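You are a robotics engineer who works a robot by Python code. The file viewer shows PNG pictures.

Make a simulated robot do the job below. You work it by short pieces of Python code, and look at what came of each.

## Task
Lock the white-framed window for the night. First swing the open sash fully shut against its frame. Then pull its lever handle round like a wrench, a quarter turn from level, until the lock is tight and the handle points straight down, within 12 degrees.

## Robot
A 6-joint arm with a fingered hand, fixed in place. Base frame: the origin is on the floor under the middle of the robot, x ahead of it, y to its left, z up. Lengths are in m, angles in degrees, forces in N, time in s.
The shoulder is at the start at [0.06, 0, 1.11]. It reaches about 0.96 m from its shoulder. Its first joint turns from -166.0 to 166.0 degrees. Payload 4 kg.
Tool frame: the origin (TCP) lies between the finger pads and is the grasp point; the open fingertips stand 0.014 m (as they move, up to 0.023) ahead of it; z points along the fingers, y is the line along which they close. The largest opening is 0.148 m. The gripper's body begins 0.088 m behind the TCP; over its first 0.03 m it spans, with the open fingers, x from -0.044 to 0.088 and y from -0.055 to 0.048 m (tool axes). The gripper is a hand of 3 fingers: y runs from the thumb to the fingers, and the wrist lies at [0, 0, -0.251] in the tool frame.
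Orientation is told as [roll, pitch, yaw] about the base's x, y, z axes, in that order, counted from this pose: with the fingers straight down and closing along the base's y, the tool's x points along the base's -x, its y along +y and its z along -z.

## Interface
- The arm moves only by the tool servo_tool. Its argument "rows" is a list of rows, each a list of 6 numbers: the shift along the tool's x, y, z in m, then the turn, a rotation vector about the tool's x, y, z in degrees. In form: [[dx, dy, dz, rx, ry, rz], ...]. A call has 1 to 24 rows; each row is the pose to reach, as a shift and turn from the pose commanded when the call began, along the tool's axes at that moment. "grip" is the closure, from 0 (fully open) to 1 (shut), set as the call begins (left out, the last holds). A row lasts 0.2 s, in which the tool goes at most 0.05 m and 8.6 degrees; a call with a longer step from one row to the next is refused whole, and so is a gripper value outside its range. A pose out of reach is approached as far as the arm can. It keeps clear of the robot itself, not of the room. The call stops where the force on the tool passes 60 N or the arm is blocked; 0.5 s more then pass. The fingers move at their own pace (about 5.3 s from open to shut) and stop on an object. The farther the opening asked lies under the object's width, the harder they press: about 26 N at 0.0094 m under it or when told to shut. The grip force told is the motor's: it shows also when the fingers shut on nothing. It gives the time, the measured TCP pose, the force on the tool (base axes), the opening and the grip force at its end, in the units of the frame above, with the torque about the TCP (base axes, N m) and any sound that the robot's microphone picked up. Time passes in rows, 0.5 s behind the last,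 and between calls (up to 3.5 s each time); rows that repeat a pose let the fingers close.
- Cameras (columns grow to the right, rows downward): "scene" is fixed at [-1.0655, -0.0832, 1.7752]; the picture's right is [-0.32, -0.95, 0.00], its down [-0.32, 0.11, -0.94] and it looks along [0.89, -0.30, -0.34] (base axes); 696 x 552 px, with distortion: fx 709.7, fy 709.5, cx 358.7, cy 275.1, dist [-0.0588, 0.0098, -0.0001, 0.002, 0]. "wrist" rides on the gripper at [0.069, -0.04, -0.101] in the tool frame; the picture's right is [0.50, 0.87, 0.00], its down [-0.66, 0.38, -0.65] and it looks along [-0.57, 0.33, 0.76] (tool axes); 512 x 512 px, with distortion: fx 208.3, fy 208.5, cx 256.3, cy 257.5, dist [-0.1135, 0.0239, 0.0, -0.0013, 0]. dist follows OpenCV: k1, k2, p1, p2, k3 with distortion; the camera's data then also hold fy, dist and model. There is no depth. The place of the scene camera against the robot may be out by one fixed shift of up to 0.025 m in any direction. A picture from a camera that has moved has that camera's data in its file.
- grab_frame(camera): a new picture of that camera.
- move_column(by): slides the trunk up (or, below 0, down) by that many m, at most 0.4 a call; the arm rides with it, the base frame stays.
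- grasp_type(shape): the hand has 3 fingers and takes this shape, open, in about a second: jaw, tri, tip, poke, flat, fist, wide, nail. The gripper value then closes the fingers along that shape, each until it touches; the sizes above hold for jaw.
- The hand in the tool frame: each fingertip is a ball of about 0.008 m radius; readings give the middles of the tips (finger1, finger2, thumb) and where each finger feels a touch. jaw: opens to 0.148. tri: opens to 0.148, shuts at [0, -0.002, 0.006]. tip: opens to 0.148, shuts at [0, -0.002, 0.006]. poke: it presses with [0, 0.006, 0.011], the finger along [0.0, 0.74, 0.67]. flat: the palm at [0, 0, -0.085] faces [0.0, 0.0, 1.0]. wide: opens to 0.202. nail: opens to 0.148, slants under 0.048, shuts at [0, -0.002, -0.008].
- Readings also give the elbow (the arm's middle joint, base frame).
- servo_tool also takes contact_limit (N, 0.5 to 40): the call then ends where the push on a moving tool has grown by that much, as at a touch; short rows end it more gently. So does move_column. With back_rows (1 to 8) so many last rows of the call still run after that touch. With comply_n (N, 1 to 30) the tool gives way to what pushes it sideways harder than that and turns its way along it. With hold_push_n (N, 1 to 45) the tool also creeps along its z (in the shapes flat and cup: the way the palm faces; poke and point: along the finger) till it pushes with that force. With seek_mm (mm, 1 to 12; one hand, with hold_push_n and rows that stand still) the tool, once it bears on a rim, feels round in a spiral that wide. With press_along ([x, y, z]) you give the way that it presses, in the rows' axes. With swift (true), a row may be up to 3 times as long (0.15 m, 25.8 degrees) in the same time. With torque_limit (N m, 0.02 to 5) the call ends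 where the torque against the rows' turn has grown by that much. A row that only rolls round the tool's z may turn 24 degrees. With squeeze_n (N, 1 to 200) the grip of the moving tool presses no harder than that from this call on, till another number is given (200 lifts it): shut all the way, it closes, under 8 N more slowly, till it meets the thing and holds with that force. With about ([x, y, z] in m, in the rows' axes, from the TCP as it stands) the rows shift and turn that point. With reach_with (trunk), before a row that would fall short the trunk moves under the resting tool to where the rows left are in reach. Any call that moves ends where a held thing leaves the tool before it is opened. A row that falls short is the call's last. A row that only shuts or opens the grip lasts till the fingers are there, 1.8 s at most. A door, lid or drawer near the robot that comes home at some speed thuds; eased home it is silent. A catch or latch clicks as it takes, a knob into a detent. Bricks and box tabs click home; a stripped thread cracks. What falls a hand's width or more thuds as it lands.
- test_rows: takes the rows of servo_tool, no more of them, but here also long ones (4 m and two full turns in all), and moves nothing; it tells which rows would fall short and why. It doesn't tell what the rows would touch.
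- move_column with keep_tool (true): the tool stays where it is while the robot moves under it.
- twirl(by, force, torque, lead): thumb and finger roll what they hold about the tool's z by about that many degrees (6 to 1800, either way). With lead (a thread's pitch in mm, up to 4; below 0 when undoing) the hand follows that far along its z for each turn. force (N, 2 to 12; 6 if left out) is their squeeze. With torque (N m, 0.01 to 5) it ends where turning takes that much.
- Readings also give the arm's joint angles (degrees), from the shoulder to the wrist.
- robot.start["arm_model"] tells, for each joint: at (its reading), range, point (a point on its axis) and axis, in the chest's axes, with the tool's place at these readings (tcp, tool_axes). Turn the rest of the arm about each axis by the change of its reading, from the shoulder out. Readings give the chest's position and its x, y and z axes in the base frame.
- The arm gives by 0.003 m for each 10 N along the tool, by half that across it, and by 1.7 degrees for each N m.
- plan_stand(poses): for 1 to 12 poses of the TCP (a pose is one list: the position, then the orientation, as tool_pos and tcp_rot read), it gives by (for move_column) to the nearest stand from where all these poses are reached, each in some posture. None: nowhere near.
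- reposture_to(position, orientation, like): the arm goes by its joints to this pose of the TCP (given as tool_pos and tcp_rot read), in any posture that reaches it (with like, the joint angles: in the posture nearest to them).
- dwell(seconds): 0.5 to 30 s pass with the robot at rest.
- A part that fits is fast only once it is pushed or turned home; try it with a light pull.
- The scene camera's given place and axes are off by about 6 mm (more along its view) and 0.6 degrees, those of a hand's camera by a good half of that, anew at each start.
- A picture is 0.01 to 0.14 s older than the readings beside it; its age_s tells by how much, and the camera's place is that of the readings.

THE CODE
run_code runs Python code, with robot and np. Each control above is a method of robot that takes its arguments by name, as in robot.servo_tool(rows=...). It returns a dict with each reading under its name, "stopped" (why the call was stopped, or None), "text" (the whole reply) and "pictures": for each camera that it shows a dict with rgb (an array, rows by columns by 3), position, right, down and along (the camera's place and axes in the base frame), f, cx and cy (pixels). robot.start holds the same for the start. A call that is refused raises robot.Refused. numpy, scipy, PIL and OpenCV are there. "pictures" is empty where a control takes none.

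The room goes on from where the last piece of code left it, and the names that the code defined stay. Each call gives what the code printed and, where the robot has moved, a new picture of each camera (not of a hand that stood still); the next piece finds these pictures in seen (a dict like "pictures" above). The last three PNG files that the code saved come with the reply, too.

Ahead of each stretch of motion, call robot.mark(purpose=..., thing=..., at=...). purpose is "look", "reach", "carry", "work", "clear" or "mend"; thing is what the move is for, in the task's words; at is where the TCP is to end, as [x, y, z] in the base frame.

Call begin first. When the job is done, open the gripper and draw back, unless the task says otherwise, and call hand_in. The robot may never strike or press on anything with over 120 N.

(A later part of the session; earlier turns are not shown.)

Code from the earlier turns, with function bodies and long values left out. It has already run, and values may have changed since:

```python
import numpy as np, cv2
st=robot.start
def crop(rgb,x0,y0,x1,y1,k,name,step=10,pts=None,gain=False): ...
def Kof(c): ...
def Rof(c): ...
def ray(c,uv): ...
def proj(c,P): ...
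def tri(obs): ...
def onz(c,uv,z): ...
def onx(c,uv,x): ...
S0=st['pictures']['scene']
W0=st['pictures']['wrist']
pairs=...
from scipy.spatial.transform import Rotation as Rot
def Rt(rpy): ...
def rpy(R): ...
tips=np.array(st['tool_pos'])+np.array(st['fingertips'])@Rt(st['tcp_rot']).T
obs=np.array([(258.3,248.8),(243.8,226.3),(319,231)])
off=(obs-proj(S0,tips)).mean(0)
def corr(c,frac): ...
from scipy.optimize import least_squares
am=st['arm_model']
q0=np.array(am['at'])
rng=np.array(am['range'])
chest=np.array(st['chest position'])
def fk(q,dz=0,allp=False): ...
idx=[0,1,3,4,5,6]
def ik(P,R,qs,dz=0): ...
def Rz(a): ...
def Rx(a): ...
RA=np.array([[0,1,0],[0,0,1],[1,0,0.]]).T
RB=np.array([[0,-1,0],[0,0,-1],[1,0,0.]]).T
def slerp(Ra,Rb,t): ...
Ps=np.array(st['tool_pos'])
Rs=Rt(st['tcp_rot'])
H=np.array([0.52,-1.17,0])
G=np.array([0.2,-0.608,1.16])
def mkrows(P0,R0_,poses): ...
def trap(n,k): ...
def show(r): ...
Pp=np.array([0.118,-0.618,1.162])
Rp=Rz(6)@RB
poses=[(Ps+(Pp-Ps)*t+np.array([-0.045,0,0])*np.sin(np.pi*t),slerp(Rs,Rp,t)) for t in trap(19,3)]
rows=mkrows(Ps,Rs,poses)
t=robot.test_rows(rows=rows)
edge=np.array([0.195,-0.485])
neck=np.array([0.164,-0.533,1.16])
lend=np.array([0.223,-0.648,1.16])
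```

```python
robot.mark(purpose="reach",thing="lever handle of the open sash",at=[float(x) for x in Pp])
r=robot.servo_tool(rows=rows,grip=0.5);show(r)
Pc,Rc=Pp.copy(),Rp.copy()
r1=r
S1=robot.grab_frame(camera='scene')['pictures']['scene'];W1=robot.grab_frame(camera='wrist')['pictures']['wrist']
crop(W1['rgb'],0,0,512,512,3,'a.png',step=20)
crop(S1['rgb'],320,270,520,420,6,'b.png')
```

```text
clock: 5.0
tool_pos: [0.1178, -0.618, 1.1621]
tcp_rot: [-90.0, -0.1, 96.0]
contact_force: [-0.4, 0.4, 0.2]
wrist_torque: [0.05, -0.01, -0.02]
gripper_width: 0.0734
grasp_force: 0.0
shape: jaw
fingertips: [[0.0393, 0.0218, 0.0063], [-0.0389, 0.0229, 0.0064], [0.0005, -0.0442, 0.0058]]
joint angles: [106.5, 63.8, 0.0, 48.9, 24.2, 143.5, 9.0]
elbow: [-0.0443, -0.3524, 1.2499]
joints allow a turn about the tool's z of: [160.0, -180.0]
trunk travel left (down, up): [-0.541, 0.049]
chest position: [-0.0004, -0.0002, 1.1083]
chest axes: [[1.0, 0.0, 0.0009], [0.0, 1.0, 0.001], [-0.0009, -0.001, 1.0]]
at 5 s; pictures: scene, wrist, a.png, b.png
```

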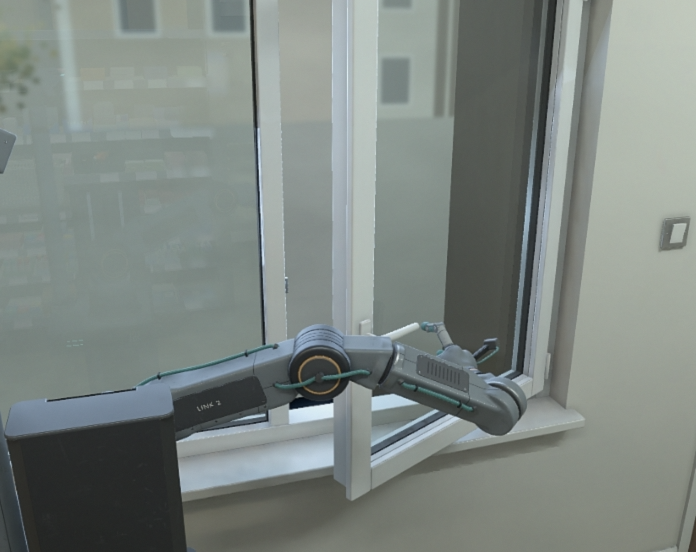

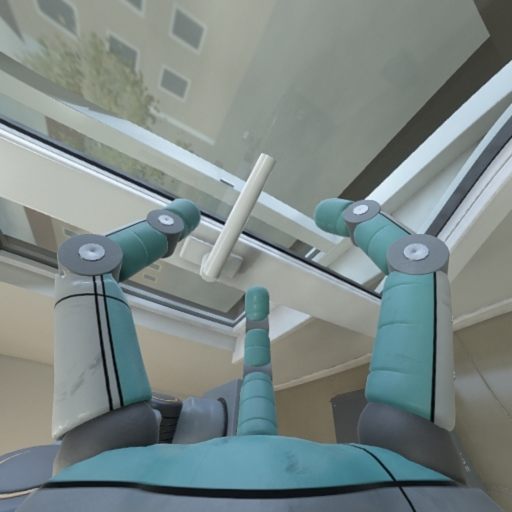

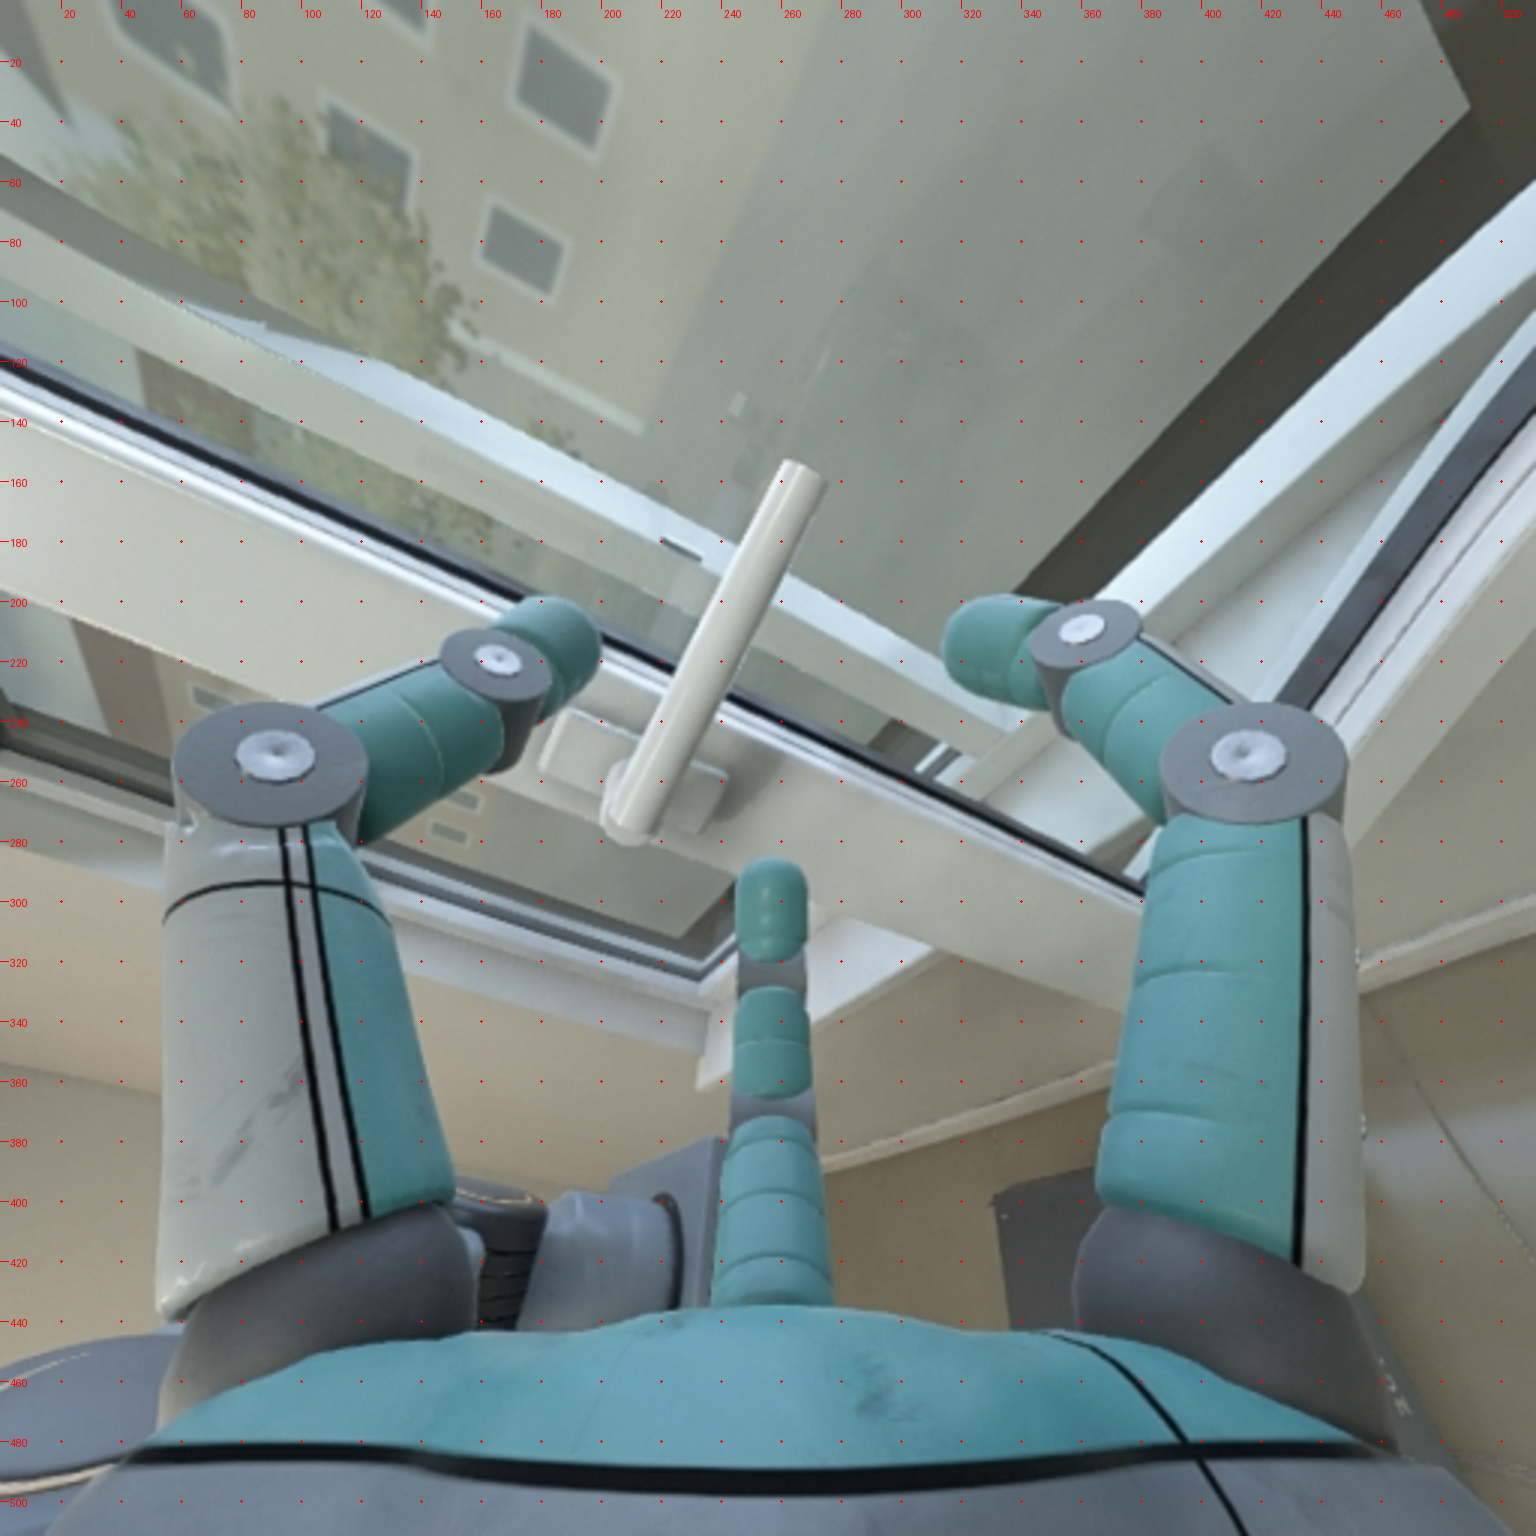

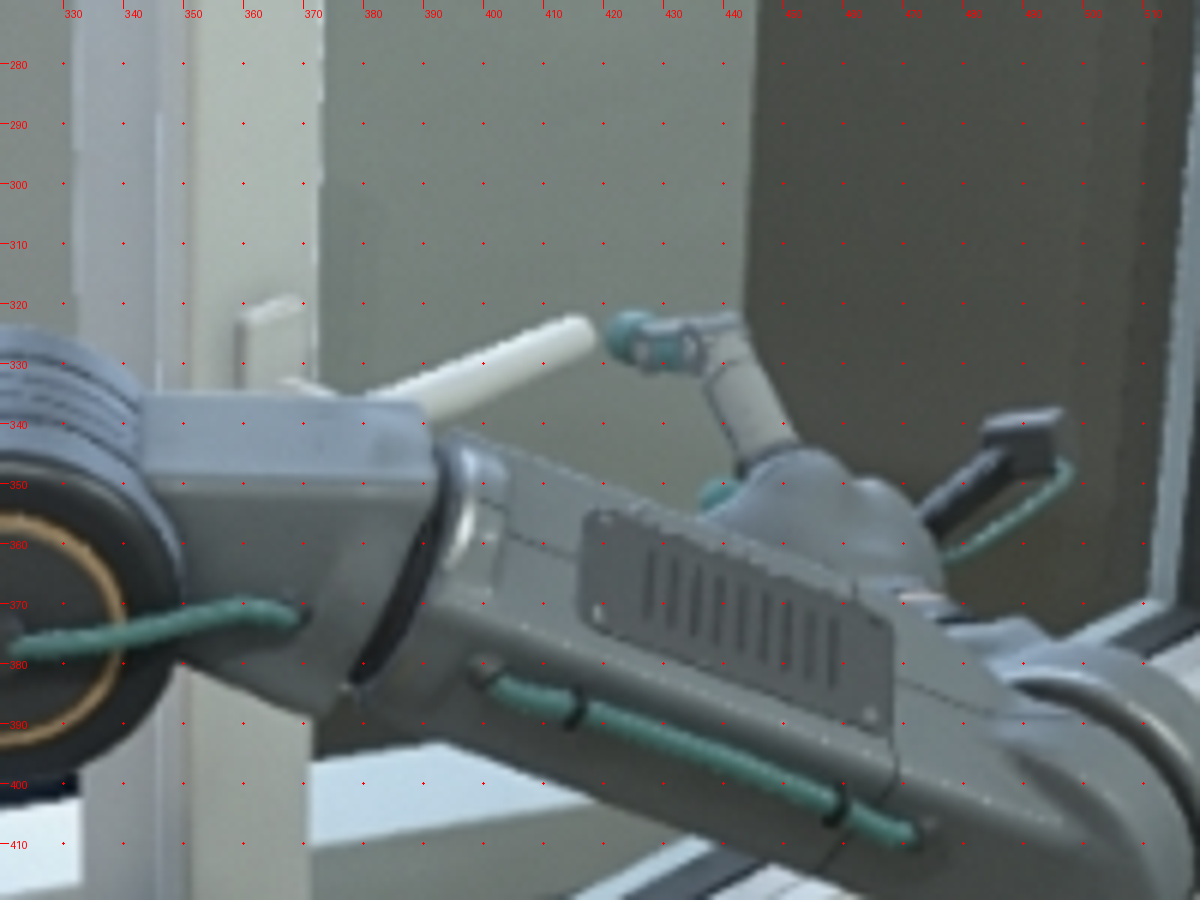

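```python
crop(W1['rgb'],165,140,295,295,8,'a.png',gain=True)
crop(W0['rgb'],25,85,150,150,11,'b.png',gain=True)
crop(S1['rgb'],500,0,620,440,3,'c.png',step=20,gain=True)
```

```text
at 5 s; pictures: a.png, b.png, c.png
```

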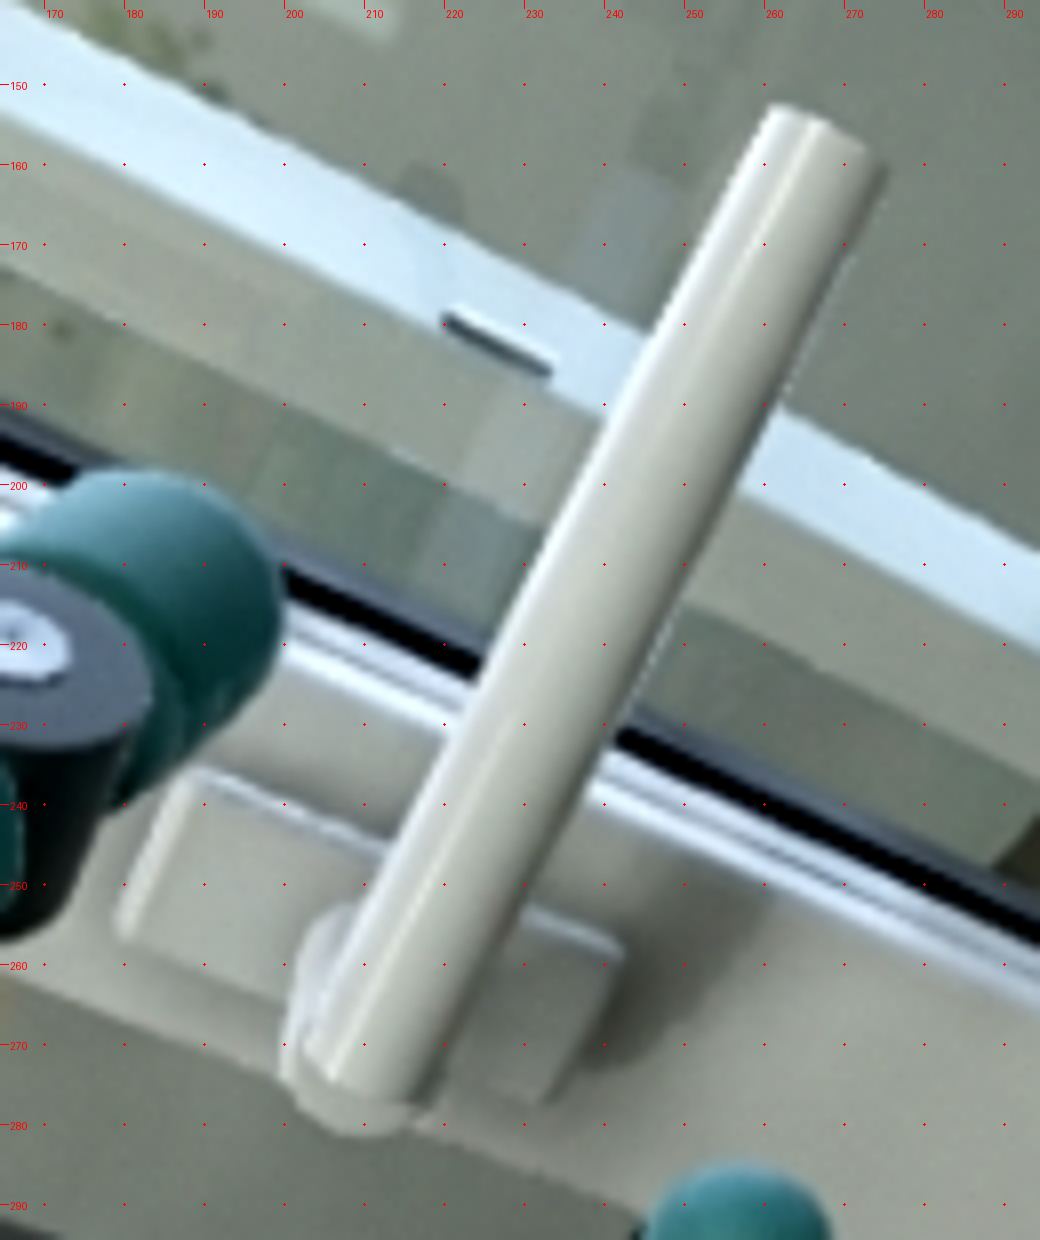

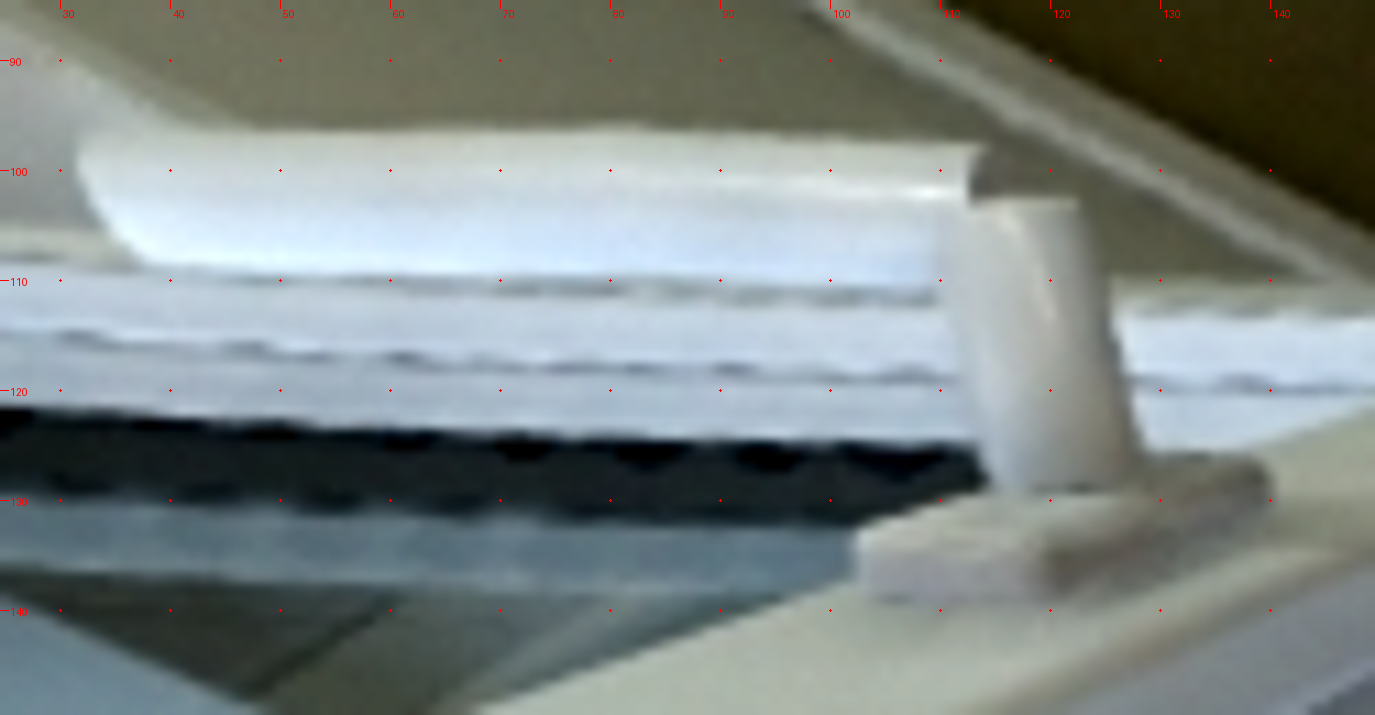

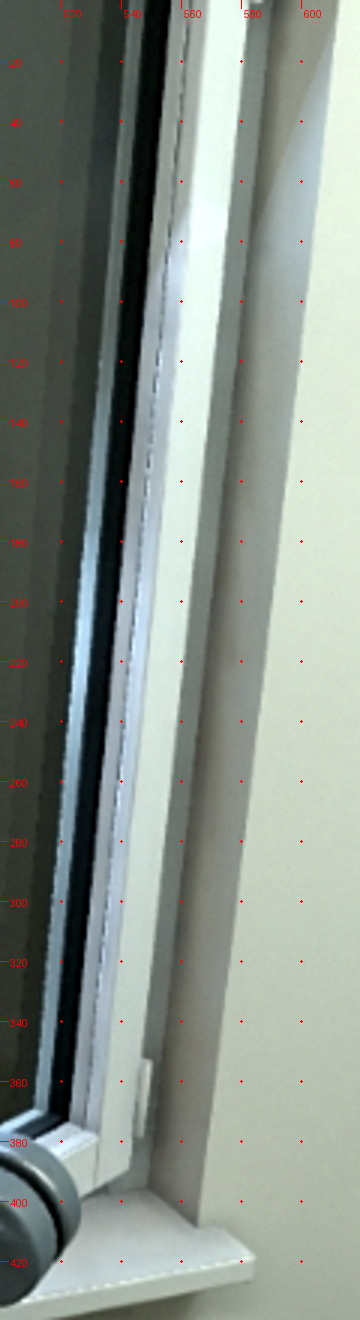

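```python
def adj(c,d):
    c=dict(c);R=Rof(c);c['position']=np.array(c['position'])+R.T@d[:3]
    R2=Rot.from_rotvec(d[3:],degrees=True).as_matrix()@R;c['right'],c['down'],c['along']=R2;return c
tips1=np.array(r1['tool_pos'])+np.array(r1['fingertips'])@Rt(r1['tcp_rot']).T
names='ax ay az th Wd ws a hz d L rw rh rt psi Xf my mz mw kx kz sx sz sy0 sy1'.split()
x0=np.array([.195,-.485,.76,25,.76,.06,.033,1.16,.05,.13,.014,.034,.01,0,.555,-.423,.765,.05,.03,1.17,.15,.05,.46,-1.24])
Z=np.array([0,0,1.])
def lineres(c,uv,P,d):
    o,r_=ray(c,uv);n=np.cross(P-o,d);n/=np.linalg.norm(n);return [n@r_*c['f']]
def res(x,ret=False):
    S=adj(S0,x[:6]);A_=adj(W0,x[6:12]);B_=adj(W1,x[6:12]);m=dict(zip(names,x[12:]))
    A=np.array([m['ax'],m['ay'],m['az']]);u=Rz(m['th'])@[0,-1,0];n=Rz(m['th'])@[1,0,0]
    c=A+m['a']*u;c[2]=m['hz'];N=c-m['d']*n;E=N+m['L']*u
    ro=lambda i,j:c-m['rt']*n+i*m['rw']*u+j*m['rh']*Z
    fu=Rz(m['psi'])@[0,-1,0];fn=Rz(m['psi'])@[1,0,0];M=np.array([m['Xf'],m['my'],m['mz']])
    Kp=M+m['kx']*fn+fu*.004;Kp[2]=m['kz']
    sl=M-m['sx']*fn-m['sz']*Z; sl0=sl-fu*(m['sy0']-m['my']); sl1=sl-fu*(m['sy1']-m['my'])
    O=[(S,tips[0],obs[0]),(S,tips[1],obs[1]),(S,tips[2],obs[2]),(S,tips1[2],(424.5,325.5)),
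       (S,A,(351,500.3)),(A_,A,(198.8,112.8)),(S,A+m['Wd']*u,(542.5,389)),
       (S,A+m['ws']*u,(370.5,489.3)),(S,A+m['ws']*(u+Z),(370.7,468)),(S,A+(m['Wd']-m['ws'])*u+m['ws']*Z,(532,378.5)),
       (S,N,(376.7,341.5)),(A_,N,(116.5,103.5)),(B_,N,(210.5,272)),(S,E,(415.8,325.7)),(A_,E,(37,102)),(B_,E,(268,156.7)),
       (S,ro(-1,1),(360.7,323.7)),(S,ro(1,1),(370,320)),(S,ro(-1,-1),(361,353)),
       (A_,ro(-1,1),(119,134)),(A_,ro(1,1),(102.3,133)),(A_,ro(-1,-1),(139,126.3)),
       (B_,ro(-1,1),(179.5,257.7)),(B_,ro(1,1),(188,236)),(B_,ro(-1,-1),(232.5,278)),(B_,ro(1,-1),(242.5,258.5)),
       (S,M,(288.5,423.7)),(A_,M,(182,209.5)),(S,M-m['mw']*fu,(270,426)),(A_,M-m['mw']*fu,(192,215.5)),(B_,M,(339,243)),
       (S,Kp,(286,277)),(A_,Kp,(135,288.5)),(B_,Kp,(220.5,178)),(A_,sl0,(357.5,259.7)),(B_,sl0,(231.5,362.5)),(S,sl1,(584.3,418.5))]
    r_=[]
    for cc,P,uv in O: r_+=list(proj(cc,P)[0]-uv)
    for cc,uv,P,d in [(S,(176,441.5),M,fu),(S,(457,396),M,fu),(A_,(329,278.5),M,fu),(A_,(136,188.5),M,fu),(S,(181,492.5),sl,fu),(A_,(169,160),sl,fu),(B_,(310,314.5),sl,fu),
        (A_,(127,110),A,u),(B_,(165,260.5),A,Z),(B_,(244,290),A,Z),(B_,(373,338),A,Z),(A_,(33,161),A+m['ws']*u,Z),(S,(372.5,305),A+m['ws']*u,Z),(S,(581.5,10),A+m['Wd']*u,Z),(B_,(500,101),M,fu),(B_,(400,186),M,fu)]:
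        r_+=lineres(cc,uv,P,d)
    Bc=A+m['Wd']*u
    r_+=[((M-Bc)@fn-0.02)/0.005]
    r_+=list(x[:3]/0.012)+list(x[3:6]/0.4)+list(x[6:9]/0.0025)+list(x[9:12]/0.25)
    if ret: return m,dict(A=A,B=Bc,N=N,E=E,M=M,u=u,n=n,c=c),np.array(r_)
    return np.array(r_)
sol=least_squares(res,np.r_[np.zeros(12),x0],loss='soft_l1',x_scale='jac')
m,g,rr=res(sol.x,True);print(sol.x[:12]);print({k:round(v,4) for k,v in m.items()});print(g);print(rr.round(1))
sd=np.sqrt(np.diag(np.linalg.inv(sol.jac.T@sol.jac)));print(dict(zip(names,sd[12:].round(4))))
Wb=adj(W1,sol.x[6:12])
a_,b_=ray(Wb,(260.3,152.7))[1],ray(Wb,(275.3,160.7))[1];print('dia',np.arccos(a_@b_)*np.linalg.norm(g['E']-Wb['position']))
```

```text
[-0.0028  0.0007 -0.0069 -0.2985  0.1284  0.5627  0.0016 -0.003   0.0039
 -0.2432  0.0138 -0.1177]
{'ax': np.float64(0.1892), 'ay': np.float64(-0.4862), 'az': np.float64(0.7664), 'th': np.float64(25.0907), 'Wd': np.float64(0.7683), 'ws': np.float64(0.0598), 'a': np.float64(0.0293), 'hz': np.float64(1.1669), 'd': np.float64(0.0432), 'L': np.float64(0.1204), 'rw': np.float64(0.0135), 'rh': np.float64(0.0332), 'rt': np.float64(0.0098), 'psi': np.float64(-0.151), 'Xf': np.float64(0.5413), 'my': np.float64(-0.4252), 'mz': np.float64(0.7725), 'mw': np.float64(0.0499), 'kx': np.float64(0.0051), 'kz': np.float64(1.1859), 'sx': np.float64(0.148), 'sz': np.float64(0.049), 'sy0': np.float64(0.4552), 'sy1': np.float64(-1.2494)}
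{'A': array([ 0.1892, -0.4862,  0.7664]), 'B': array([ 0.515 , -1.1819,  0.7664]), 'N': array([ 0.1625, -0.531 ,  1.1669]), 'E': array([ 0.2136, -0.64  ,  1.1669]), 'M': array([ 0.5413, -0.4252,  0.7725]), 'u': array([ 0.4241, -0.9056,  0.    ]), 'n': array([0.9056, 0.4241, 0.    ]), 'c': array([ 0.2017, -0.5127,  1.1669])}
[ 0.1 -0.1  0.1  0.2 -0.9  0.3  0.1  0.4  0.   0.6 -0.3 -0.  -0.6 -0.2
 -0.5  0.5 -0.3 -0.1  0.4 -1.3  0.1 -0.1 -0.3  1.4 -0.1 -0.4  0.9 -0.3
  0.2 -0.8  0.3  0.3  0.1 -0.3  0.3 -0.1 -0.5 -0.2  0.4 -0.4 -0.6  0.1
  0.8  0.  -0.1 -0.6  0.3  0.4 -0.2 -0.3 -0.2  0.7  0.3 -0.  -0.8  0.1
  0.3  0.6  0.8 -0.6 -2.3  0.2 -0.5 -0.3  0.  -0.6  0.  -0.3  0.1  0.5
  0.4 -0.5  0.   0.   0.2 -0.4 -0.1  0.4  0.4 -0.3 -1.1 -0.   0.1  0.3
 -1.7 -0.  -0.6  0.2  1.1 -0.6  0.9 -0.2  0.1 -0.6 -0.7  0.3  1.4  0.6
 -1.2  1.6 -1.   0.1 -0.5]
{'ax': np.float64(0.0016), 'ay': np.float64(0.0017), 'az': np.float64(0.0045), 'th': np.float64(0.3661), 'Wd': np.float64(0.0072), 'ws': np.float64(0.002), 'a': np.float64(0.0012), 'hz': np.float64(0.0017), 'd': np.float64(0.0016), 'L': np.float64(0.0014), 'rw': np.float64(0.0006), 'rh': np.float64(0.0006), 'rt': np.float64(0.0014), 'psi': np.float64(0.2945), 'Xf': np.float64(0.0051), 'my': np.float64(0.002), 'mz': np.float64(0.0058), 'mw': np.float64(0.003), 'kx': np.float64(0.0063), 'kz': np.float64(0.0028), 'sx': np.float64(0.0069), 'sz': np.float64(0.0064), 'sy0': np.float64(0.0129), 'sy1': np.float64(0.0081)}
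dia 0.014480177914145612
at 5 s; pictures: none, as the robot has not moved
```

```python
sG=0.085
G=g['N']+sG*g['u']-0.003*Z; RG=Rz(16)@RB
print(G,ik(G,RG,r1['joint angles']))
poses=[(Pc+(G-Pc)*t,slerp(Rc,RG,t)) for t in trap(7,3)]
rows=mkrows(Pc,Rc,poses)
t=robot.test_rows(rows=rows);print(t['text'])
if 'every row is in reach' in t['text']:
    robot.mark(purpose="reach",thing="lever handle of the open sash",at=[float(x) for x in G])
    r=robot.servo_tool(rows=rows,grip=0.57);show(r);Pc,Rc=G.copy(),RG.copy()
    W2=robot.grab_frame(camera='wrist')['pictures']['wrist']
    pts=proj(adj(W2,sol.x[6:12]),[g['N'],g['N']+sG*g['u'],g['E']]);print(pts)
    crop(W2['rgb'],130,130,370,370,5,'a.png',pts=pts)
```

```text
[ 0.1986 -0.608   1.1639] (array([ 98.5376,  67.1565,   0.    ,  41.1212,  20.6507, 149.2964,
         8.8256]), np.float64(2.461955908001777e-13))
every row is in reach
fingertips at the last pose, as now bent (base frame): [[0.215, -0.644, 1.142], [0.194, -0.569, 1.142], [0.205, -0.606, 1.209]]
clock: 6.9
tool_pos: [0.2, -0.608, 1.165]
tcp_rot: [-90.1, -0.2, 106.1]
contact_force: [0.7, 0.0, 0.2]
wrist_torque: [-0.03, 0.0, 0.0]
gripper_width: 0.0632
grasp_force: 0.0
shape: jaw
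fingertips: [[0.0342, 0.0195, 0.0058], [-0.0339, 0.0198, 0.006], [0.0001, -0.04, 0.0054]]
joint angles: [98.4, 67.1, 0.0, 41.2, 20.7, 149.2, 9.1]
elbow: [0.0047, -0.3734, 1.2286]
joints allow a turn about the tool's z of: [160.0, -180.0]
trunk travel left (down, up): [-0.541, 0.049]
chest position: [-0.0002, -0.0004, 1.1083]
chest axes: [[1.0, 0.0, 0.0007], [0.0, 1.0, 0.0011], [-0.0007, -0.0011, 1.0]]
[[198.9153 336.5092]
 [250.4257 253.689 ]
 [283.0358 201.4945]]
at 7 s; pictures: scene, wrist, a.png
```

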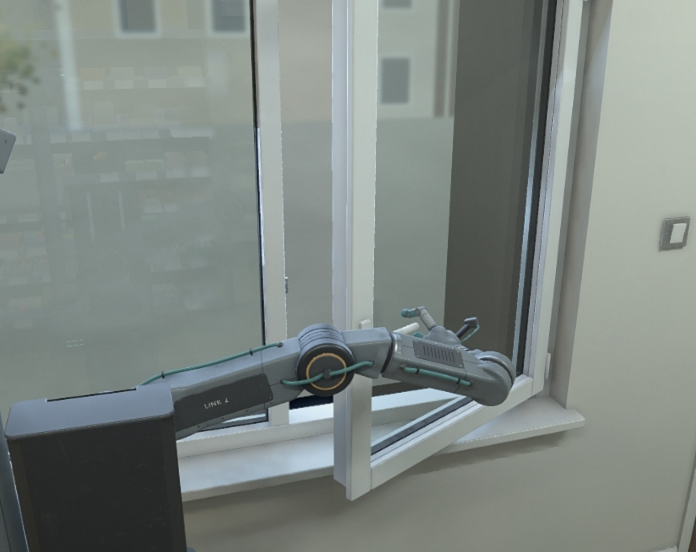

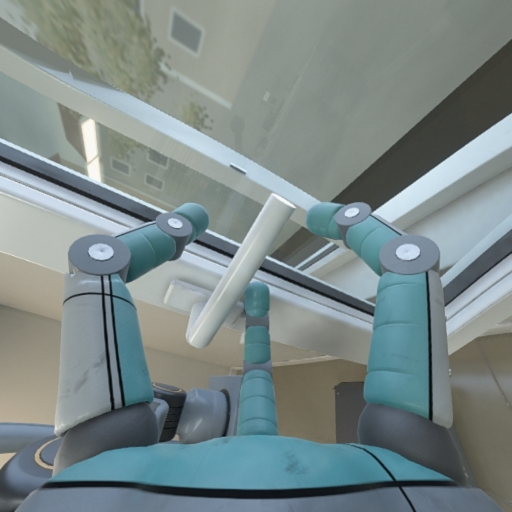

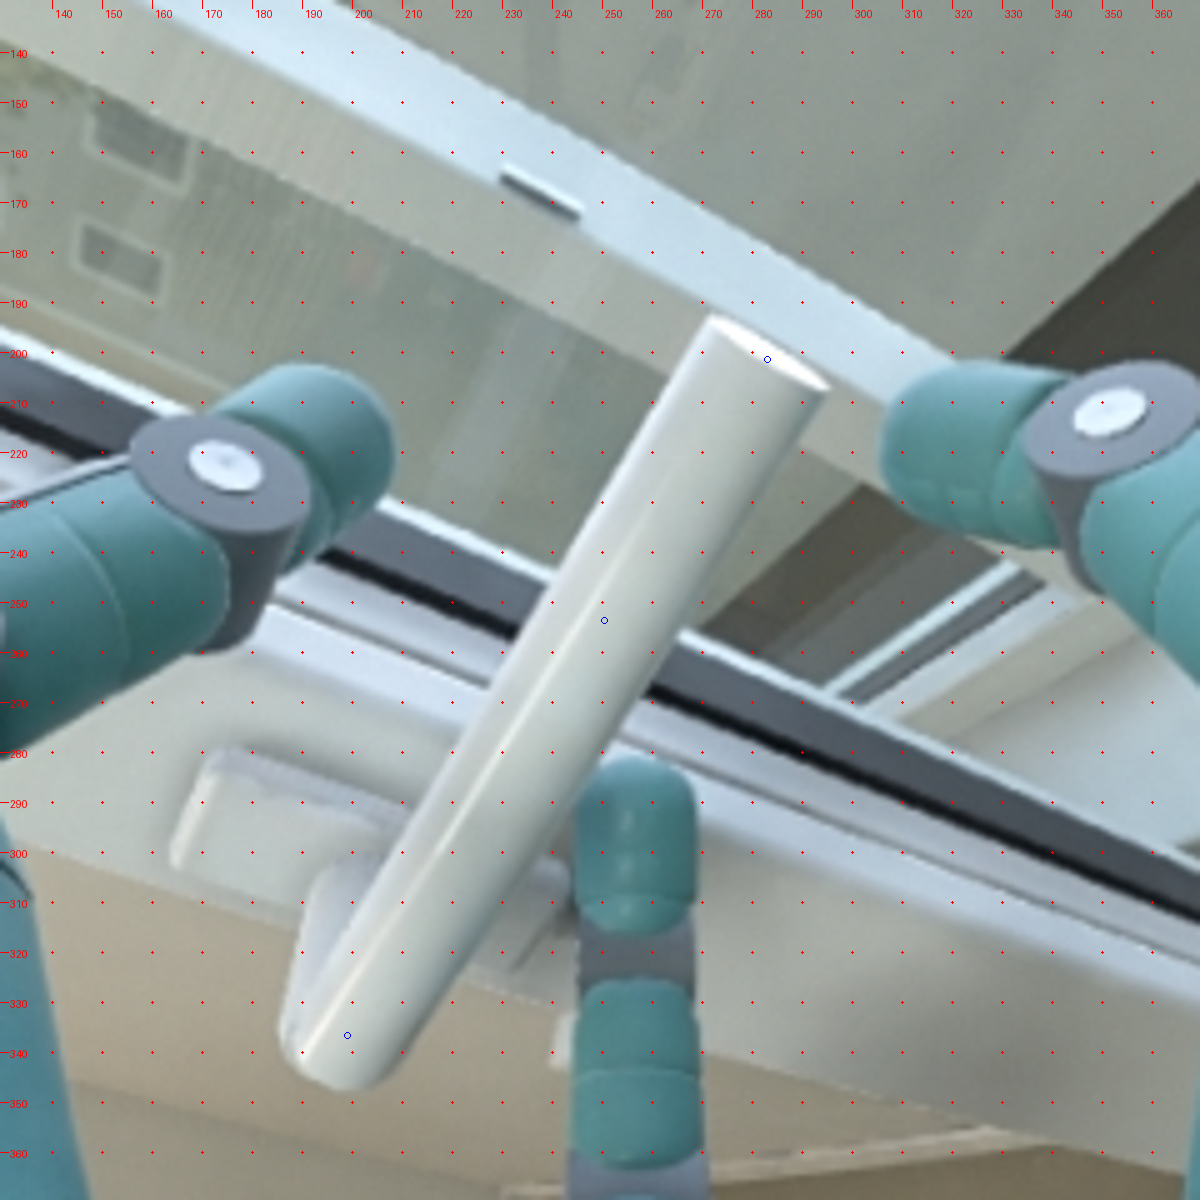

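```python
robot.mark(purpose="reach",thing="lever handle of the open sash",at=[float(x) for x in G])
r=robot.servo_tool(rows=[[0,0,0,0,0,0]],grip=1.0);show(r);r3=r
W3=robot.grab_frame(camera='wrist')['pictures']['wrist']
pts=proj(adj(W3,sol.x[6:12]),[g['N'],g['N']+sG*g['u'],g['E']]);print(pts)
crop(W3['rgb'],130,130,370,370,5,'a.png',pts=pts)
```

```text
clock: 10.1
tool_pos: [0.1996, -0.608, 1.1651]
tcp_rot: [-90.1, -0.2, 106.1]
contact_force: [-0.5, 0.0, 0.8]
mean force: [0.57, 0.0, -0.23]
wrist_torque: [0.01, 0.02, -0.02]
gripper_width: 0.0127
grasp_force: 0.0
shape: jaw
fingertips: [[0.0013, 0.002, 0.0037], [-0.0082, -0.0007, 0.0005], [-0.0004, -0.0094, 0.0023]]
joint angles: [98.5, 67.1, 0.0, 41.2, 20.7, 149.3, 9.1]
elbow: [0.0047, -0.3734, 1.2286]
joints allow a turn about the tool's z of: [160.0, -180.0]
trunk travel left (down, up): [-0.541, 0.049]
chest position: [-0.0002, -0.0003, 1.1084]
chest axes: [[1.0, -0.0001, 0.0007], [0.0001, 1.0, 0.0011], [-0.0007, -0.0011, 1.0]]
stopped in row 1: the held thing left the tool; the commanded pose is now the measured one
[[199.1807 336.1635]
 [250.6719 253.4032]
 [283.2134 201.3334]]
at 10 s; pictures: scene, wrist, a.png
```

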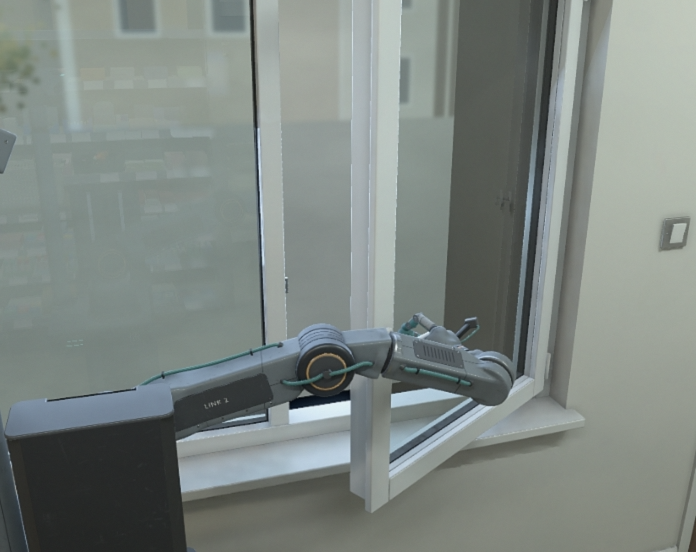

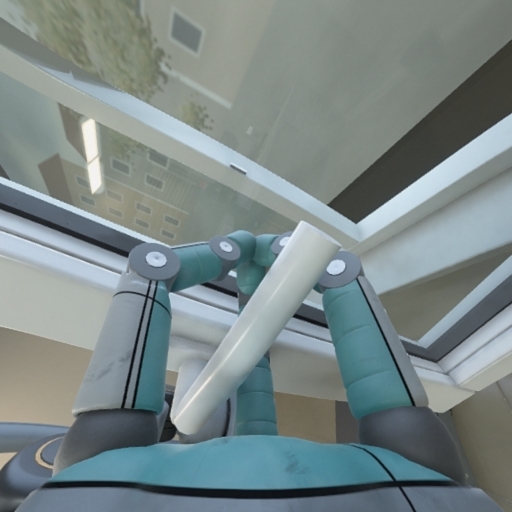

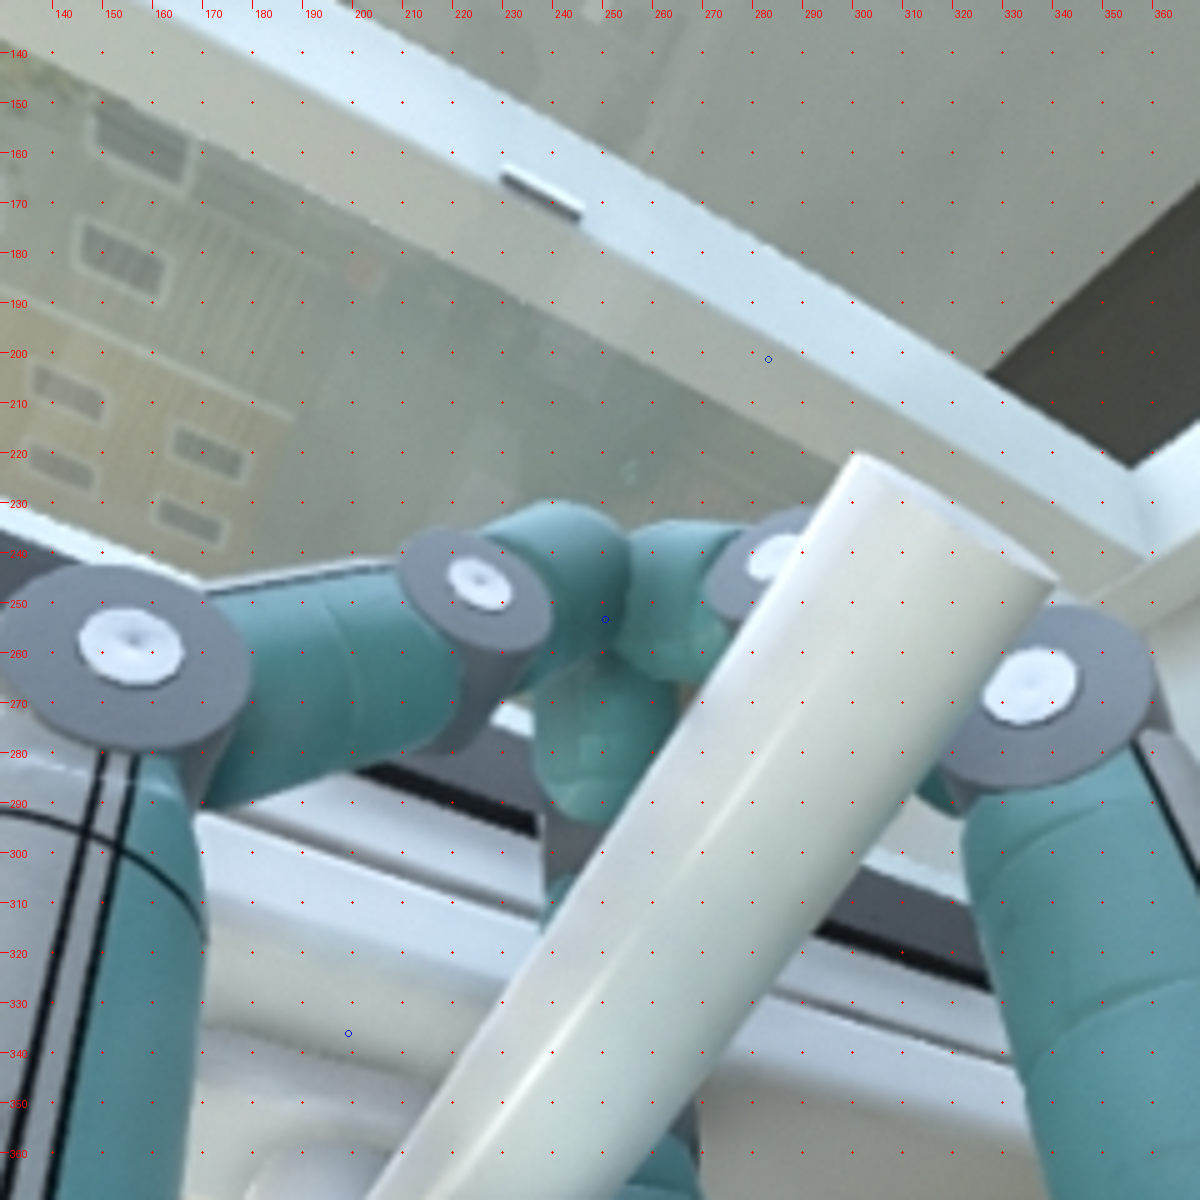

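```python
S3=robot.grab_frame(camera='scene')['pictures']['scene'];W3=robot.grab_frame(camera='wrist')['pictures']['wrist']
dS,dW=sol.x[:6],sol.x[6:12]
Hh=onx(adj(S0,dS),(547.5,366),m['Xf']-0.012);print('hinge barrel',Hh)
H=np.array([0.524,-1.19,0])
def sash(P,a): return H+Rz(a)@(np.array(P)-H)
f=lambda x: np.r_[proj(adj(W3,dW),sash(g['E'],x[0]))[0]-(320.5,233.3)]
s_=least_squares(f,[3]);print(s_.x,s_.fun)
f=lambda x: np.r_[proj(adj(S3,dS),sash(g['A'],x[0]))[0]-(371,513)]
s2=least_squares(f,[3]);print(s2.x,s2.fun)
a3=s2.x[0]
def rose(): return [g['c']-m['rt']*g['n']+i*m['rw']*g['u']+j*m['rh']*Z for i in(-1,1) for j in(-1,1)]
pts=proj(adj(W3,dW),[sash(p,a3) for p in [g['N'],g['N']+sG*g['u'],g['E']]+rose()+[g['A']+k*Z+j*m['ws']*g['u'] for k in (.2,.3,.45,.5,.55) for j in (0,1)]])
crop(W3['rgb'],0,150,512,460,3,'a.png',pts=pts,step=20)
crop(S3['rgb'],330,440,430,530,8,'b.png',pts=proj(adj(S3,dS),[sash(g['A'],a3)]))
Pm,Rm=np.array(r3['tool_pos']),Rt(r3['tcp_rot'])
print([Rm.T@(sash(p,a3)-Pm) for p in [g['N'],g['N']+sG*g['u'],g['E']]])
```

```text
hinge barrel [ 0.5293 -1.2024  0.8309]
[4.6633] [ 0.1797 -0.2474]
[4.4933] [-0.1356  0.236 ]
[array([-0.0691, -0.0017, -0.0712]), array([ 0.0135, -0.0019, -0.0514]), array([ 0.0479, -0.002 , -0.0431])]
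at 10 s; pictures: a.png, b.png
```

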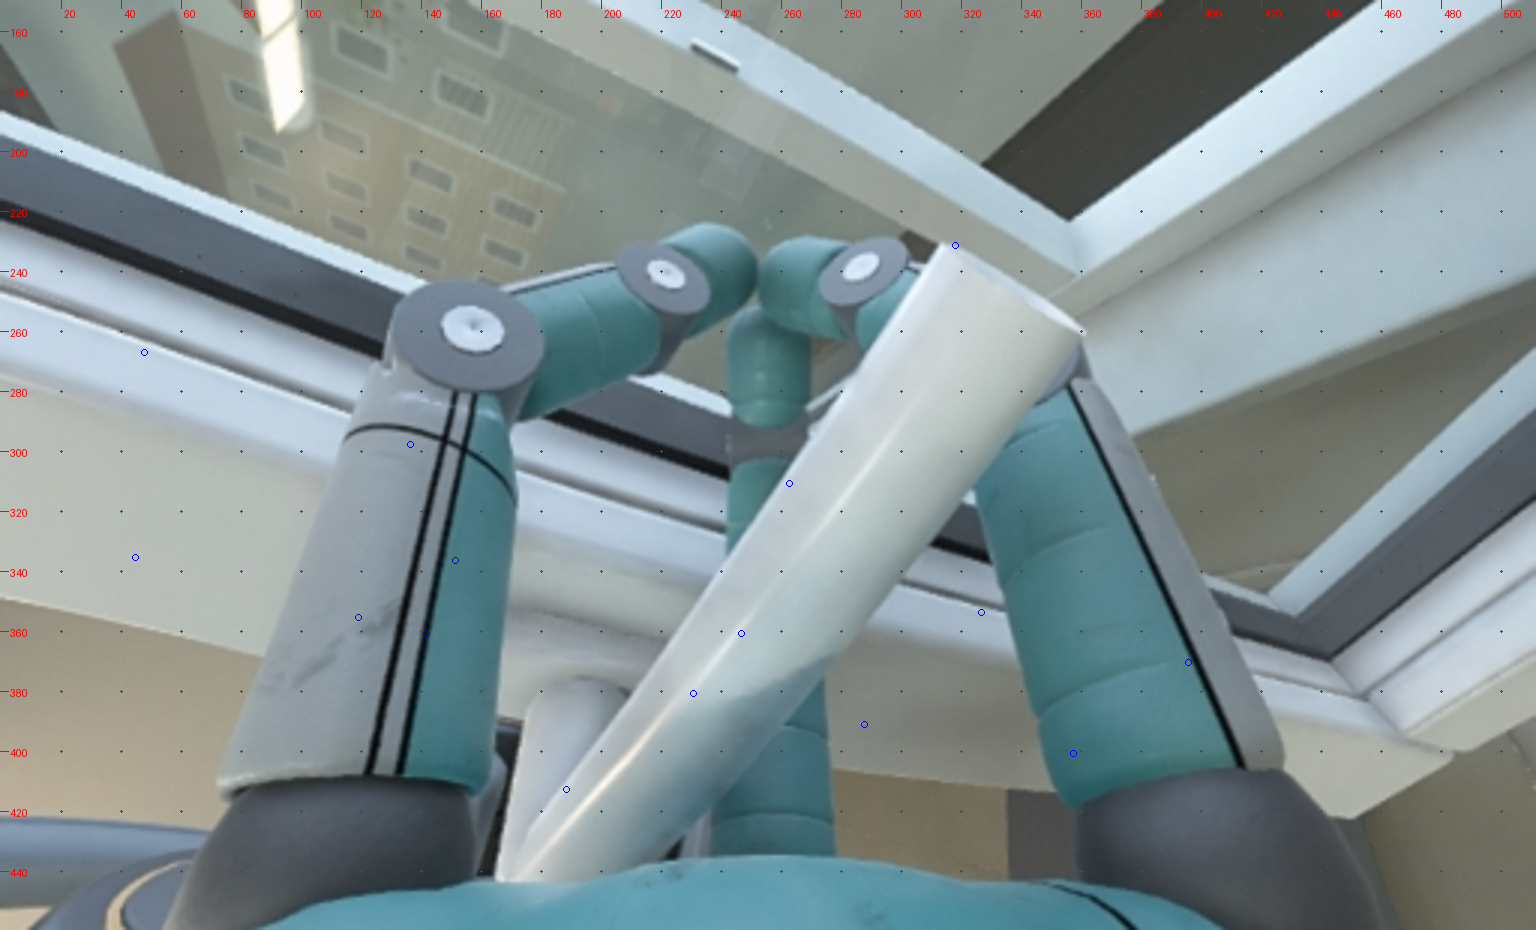

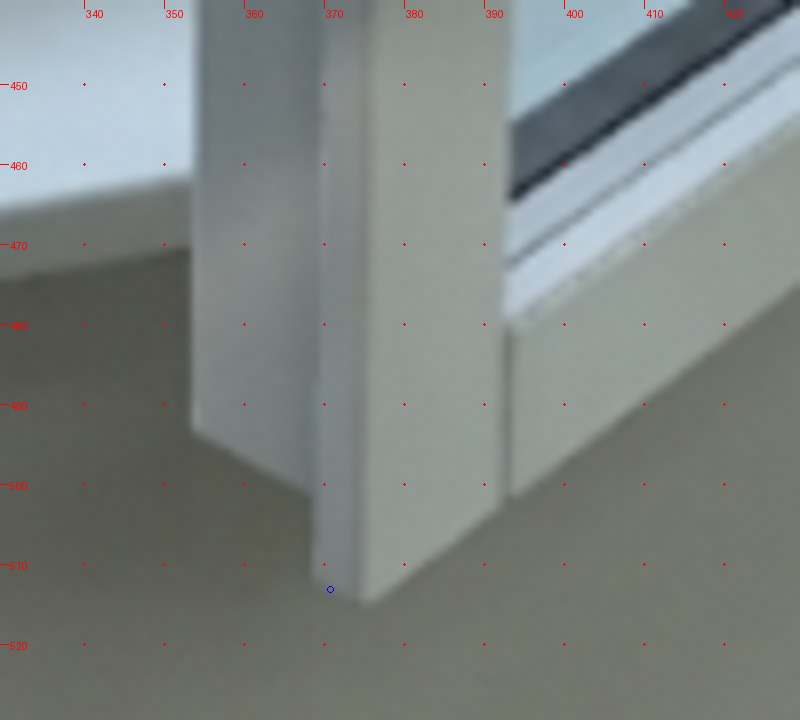

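```python
q=robot.grab_frame(camera='scene');print(q['text']);S4=q['pictures']['scene'];W4=robot.grab_frame(camera='wrist')['pictures']['wrist']
f=lambda x: np.r_[proj(adj(W3,dW),sash(g['E'],x[0]))[0]-(337,245.5)]
s_=least_squares(f,[3]);print(s_.x,s_.fun)
f=lambda x: np.r_[proj(adj(S3,dS),sash(g['A'],x[0]))[0]-(375,515)]
s2=least_squares(f,[3]);print(s2.x,s2.fun)
a3=s_.x[0]
pts=proj(adj(W4,dW),[sash(p,a3) for p in [g['N'],g['N']+sG*g['u'],g['E']]+rose()+[g['A']+k*Z+j*m['ws']*g['u'] for k in (0,.2,.3,.45,.5,.55) for j in (0,1)]])
crop(W4['rgb'],0,150,512,460,3,'a.png',pts=pts,step=20)
crop(S4['rgb'],330,280,530,530,5,'b.png',pts=proj(adj(S4,dS),[sash(g['A'],a3)]))
print([Rm.T@(sash(p,a3)-Pm) for p in [g['N'],g['N']+sG*g['u'],g['E']]])
```

```text
taken
[5.5889] [ 0.4198 -0.6066]
[5.3133] [-0.2455  0.4396]
[array([-0.0648, -0.0017, -0.0849]), array([ 0.0175, -0.002 , -0.0635]), array([ 0.0517, -0.0021, -0.0546])]
at 10 s; pictures: a.png, b.png
```

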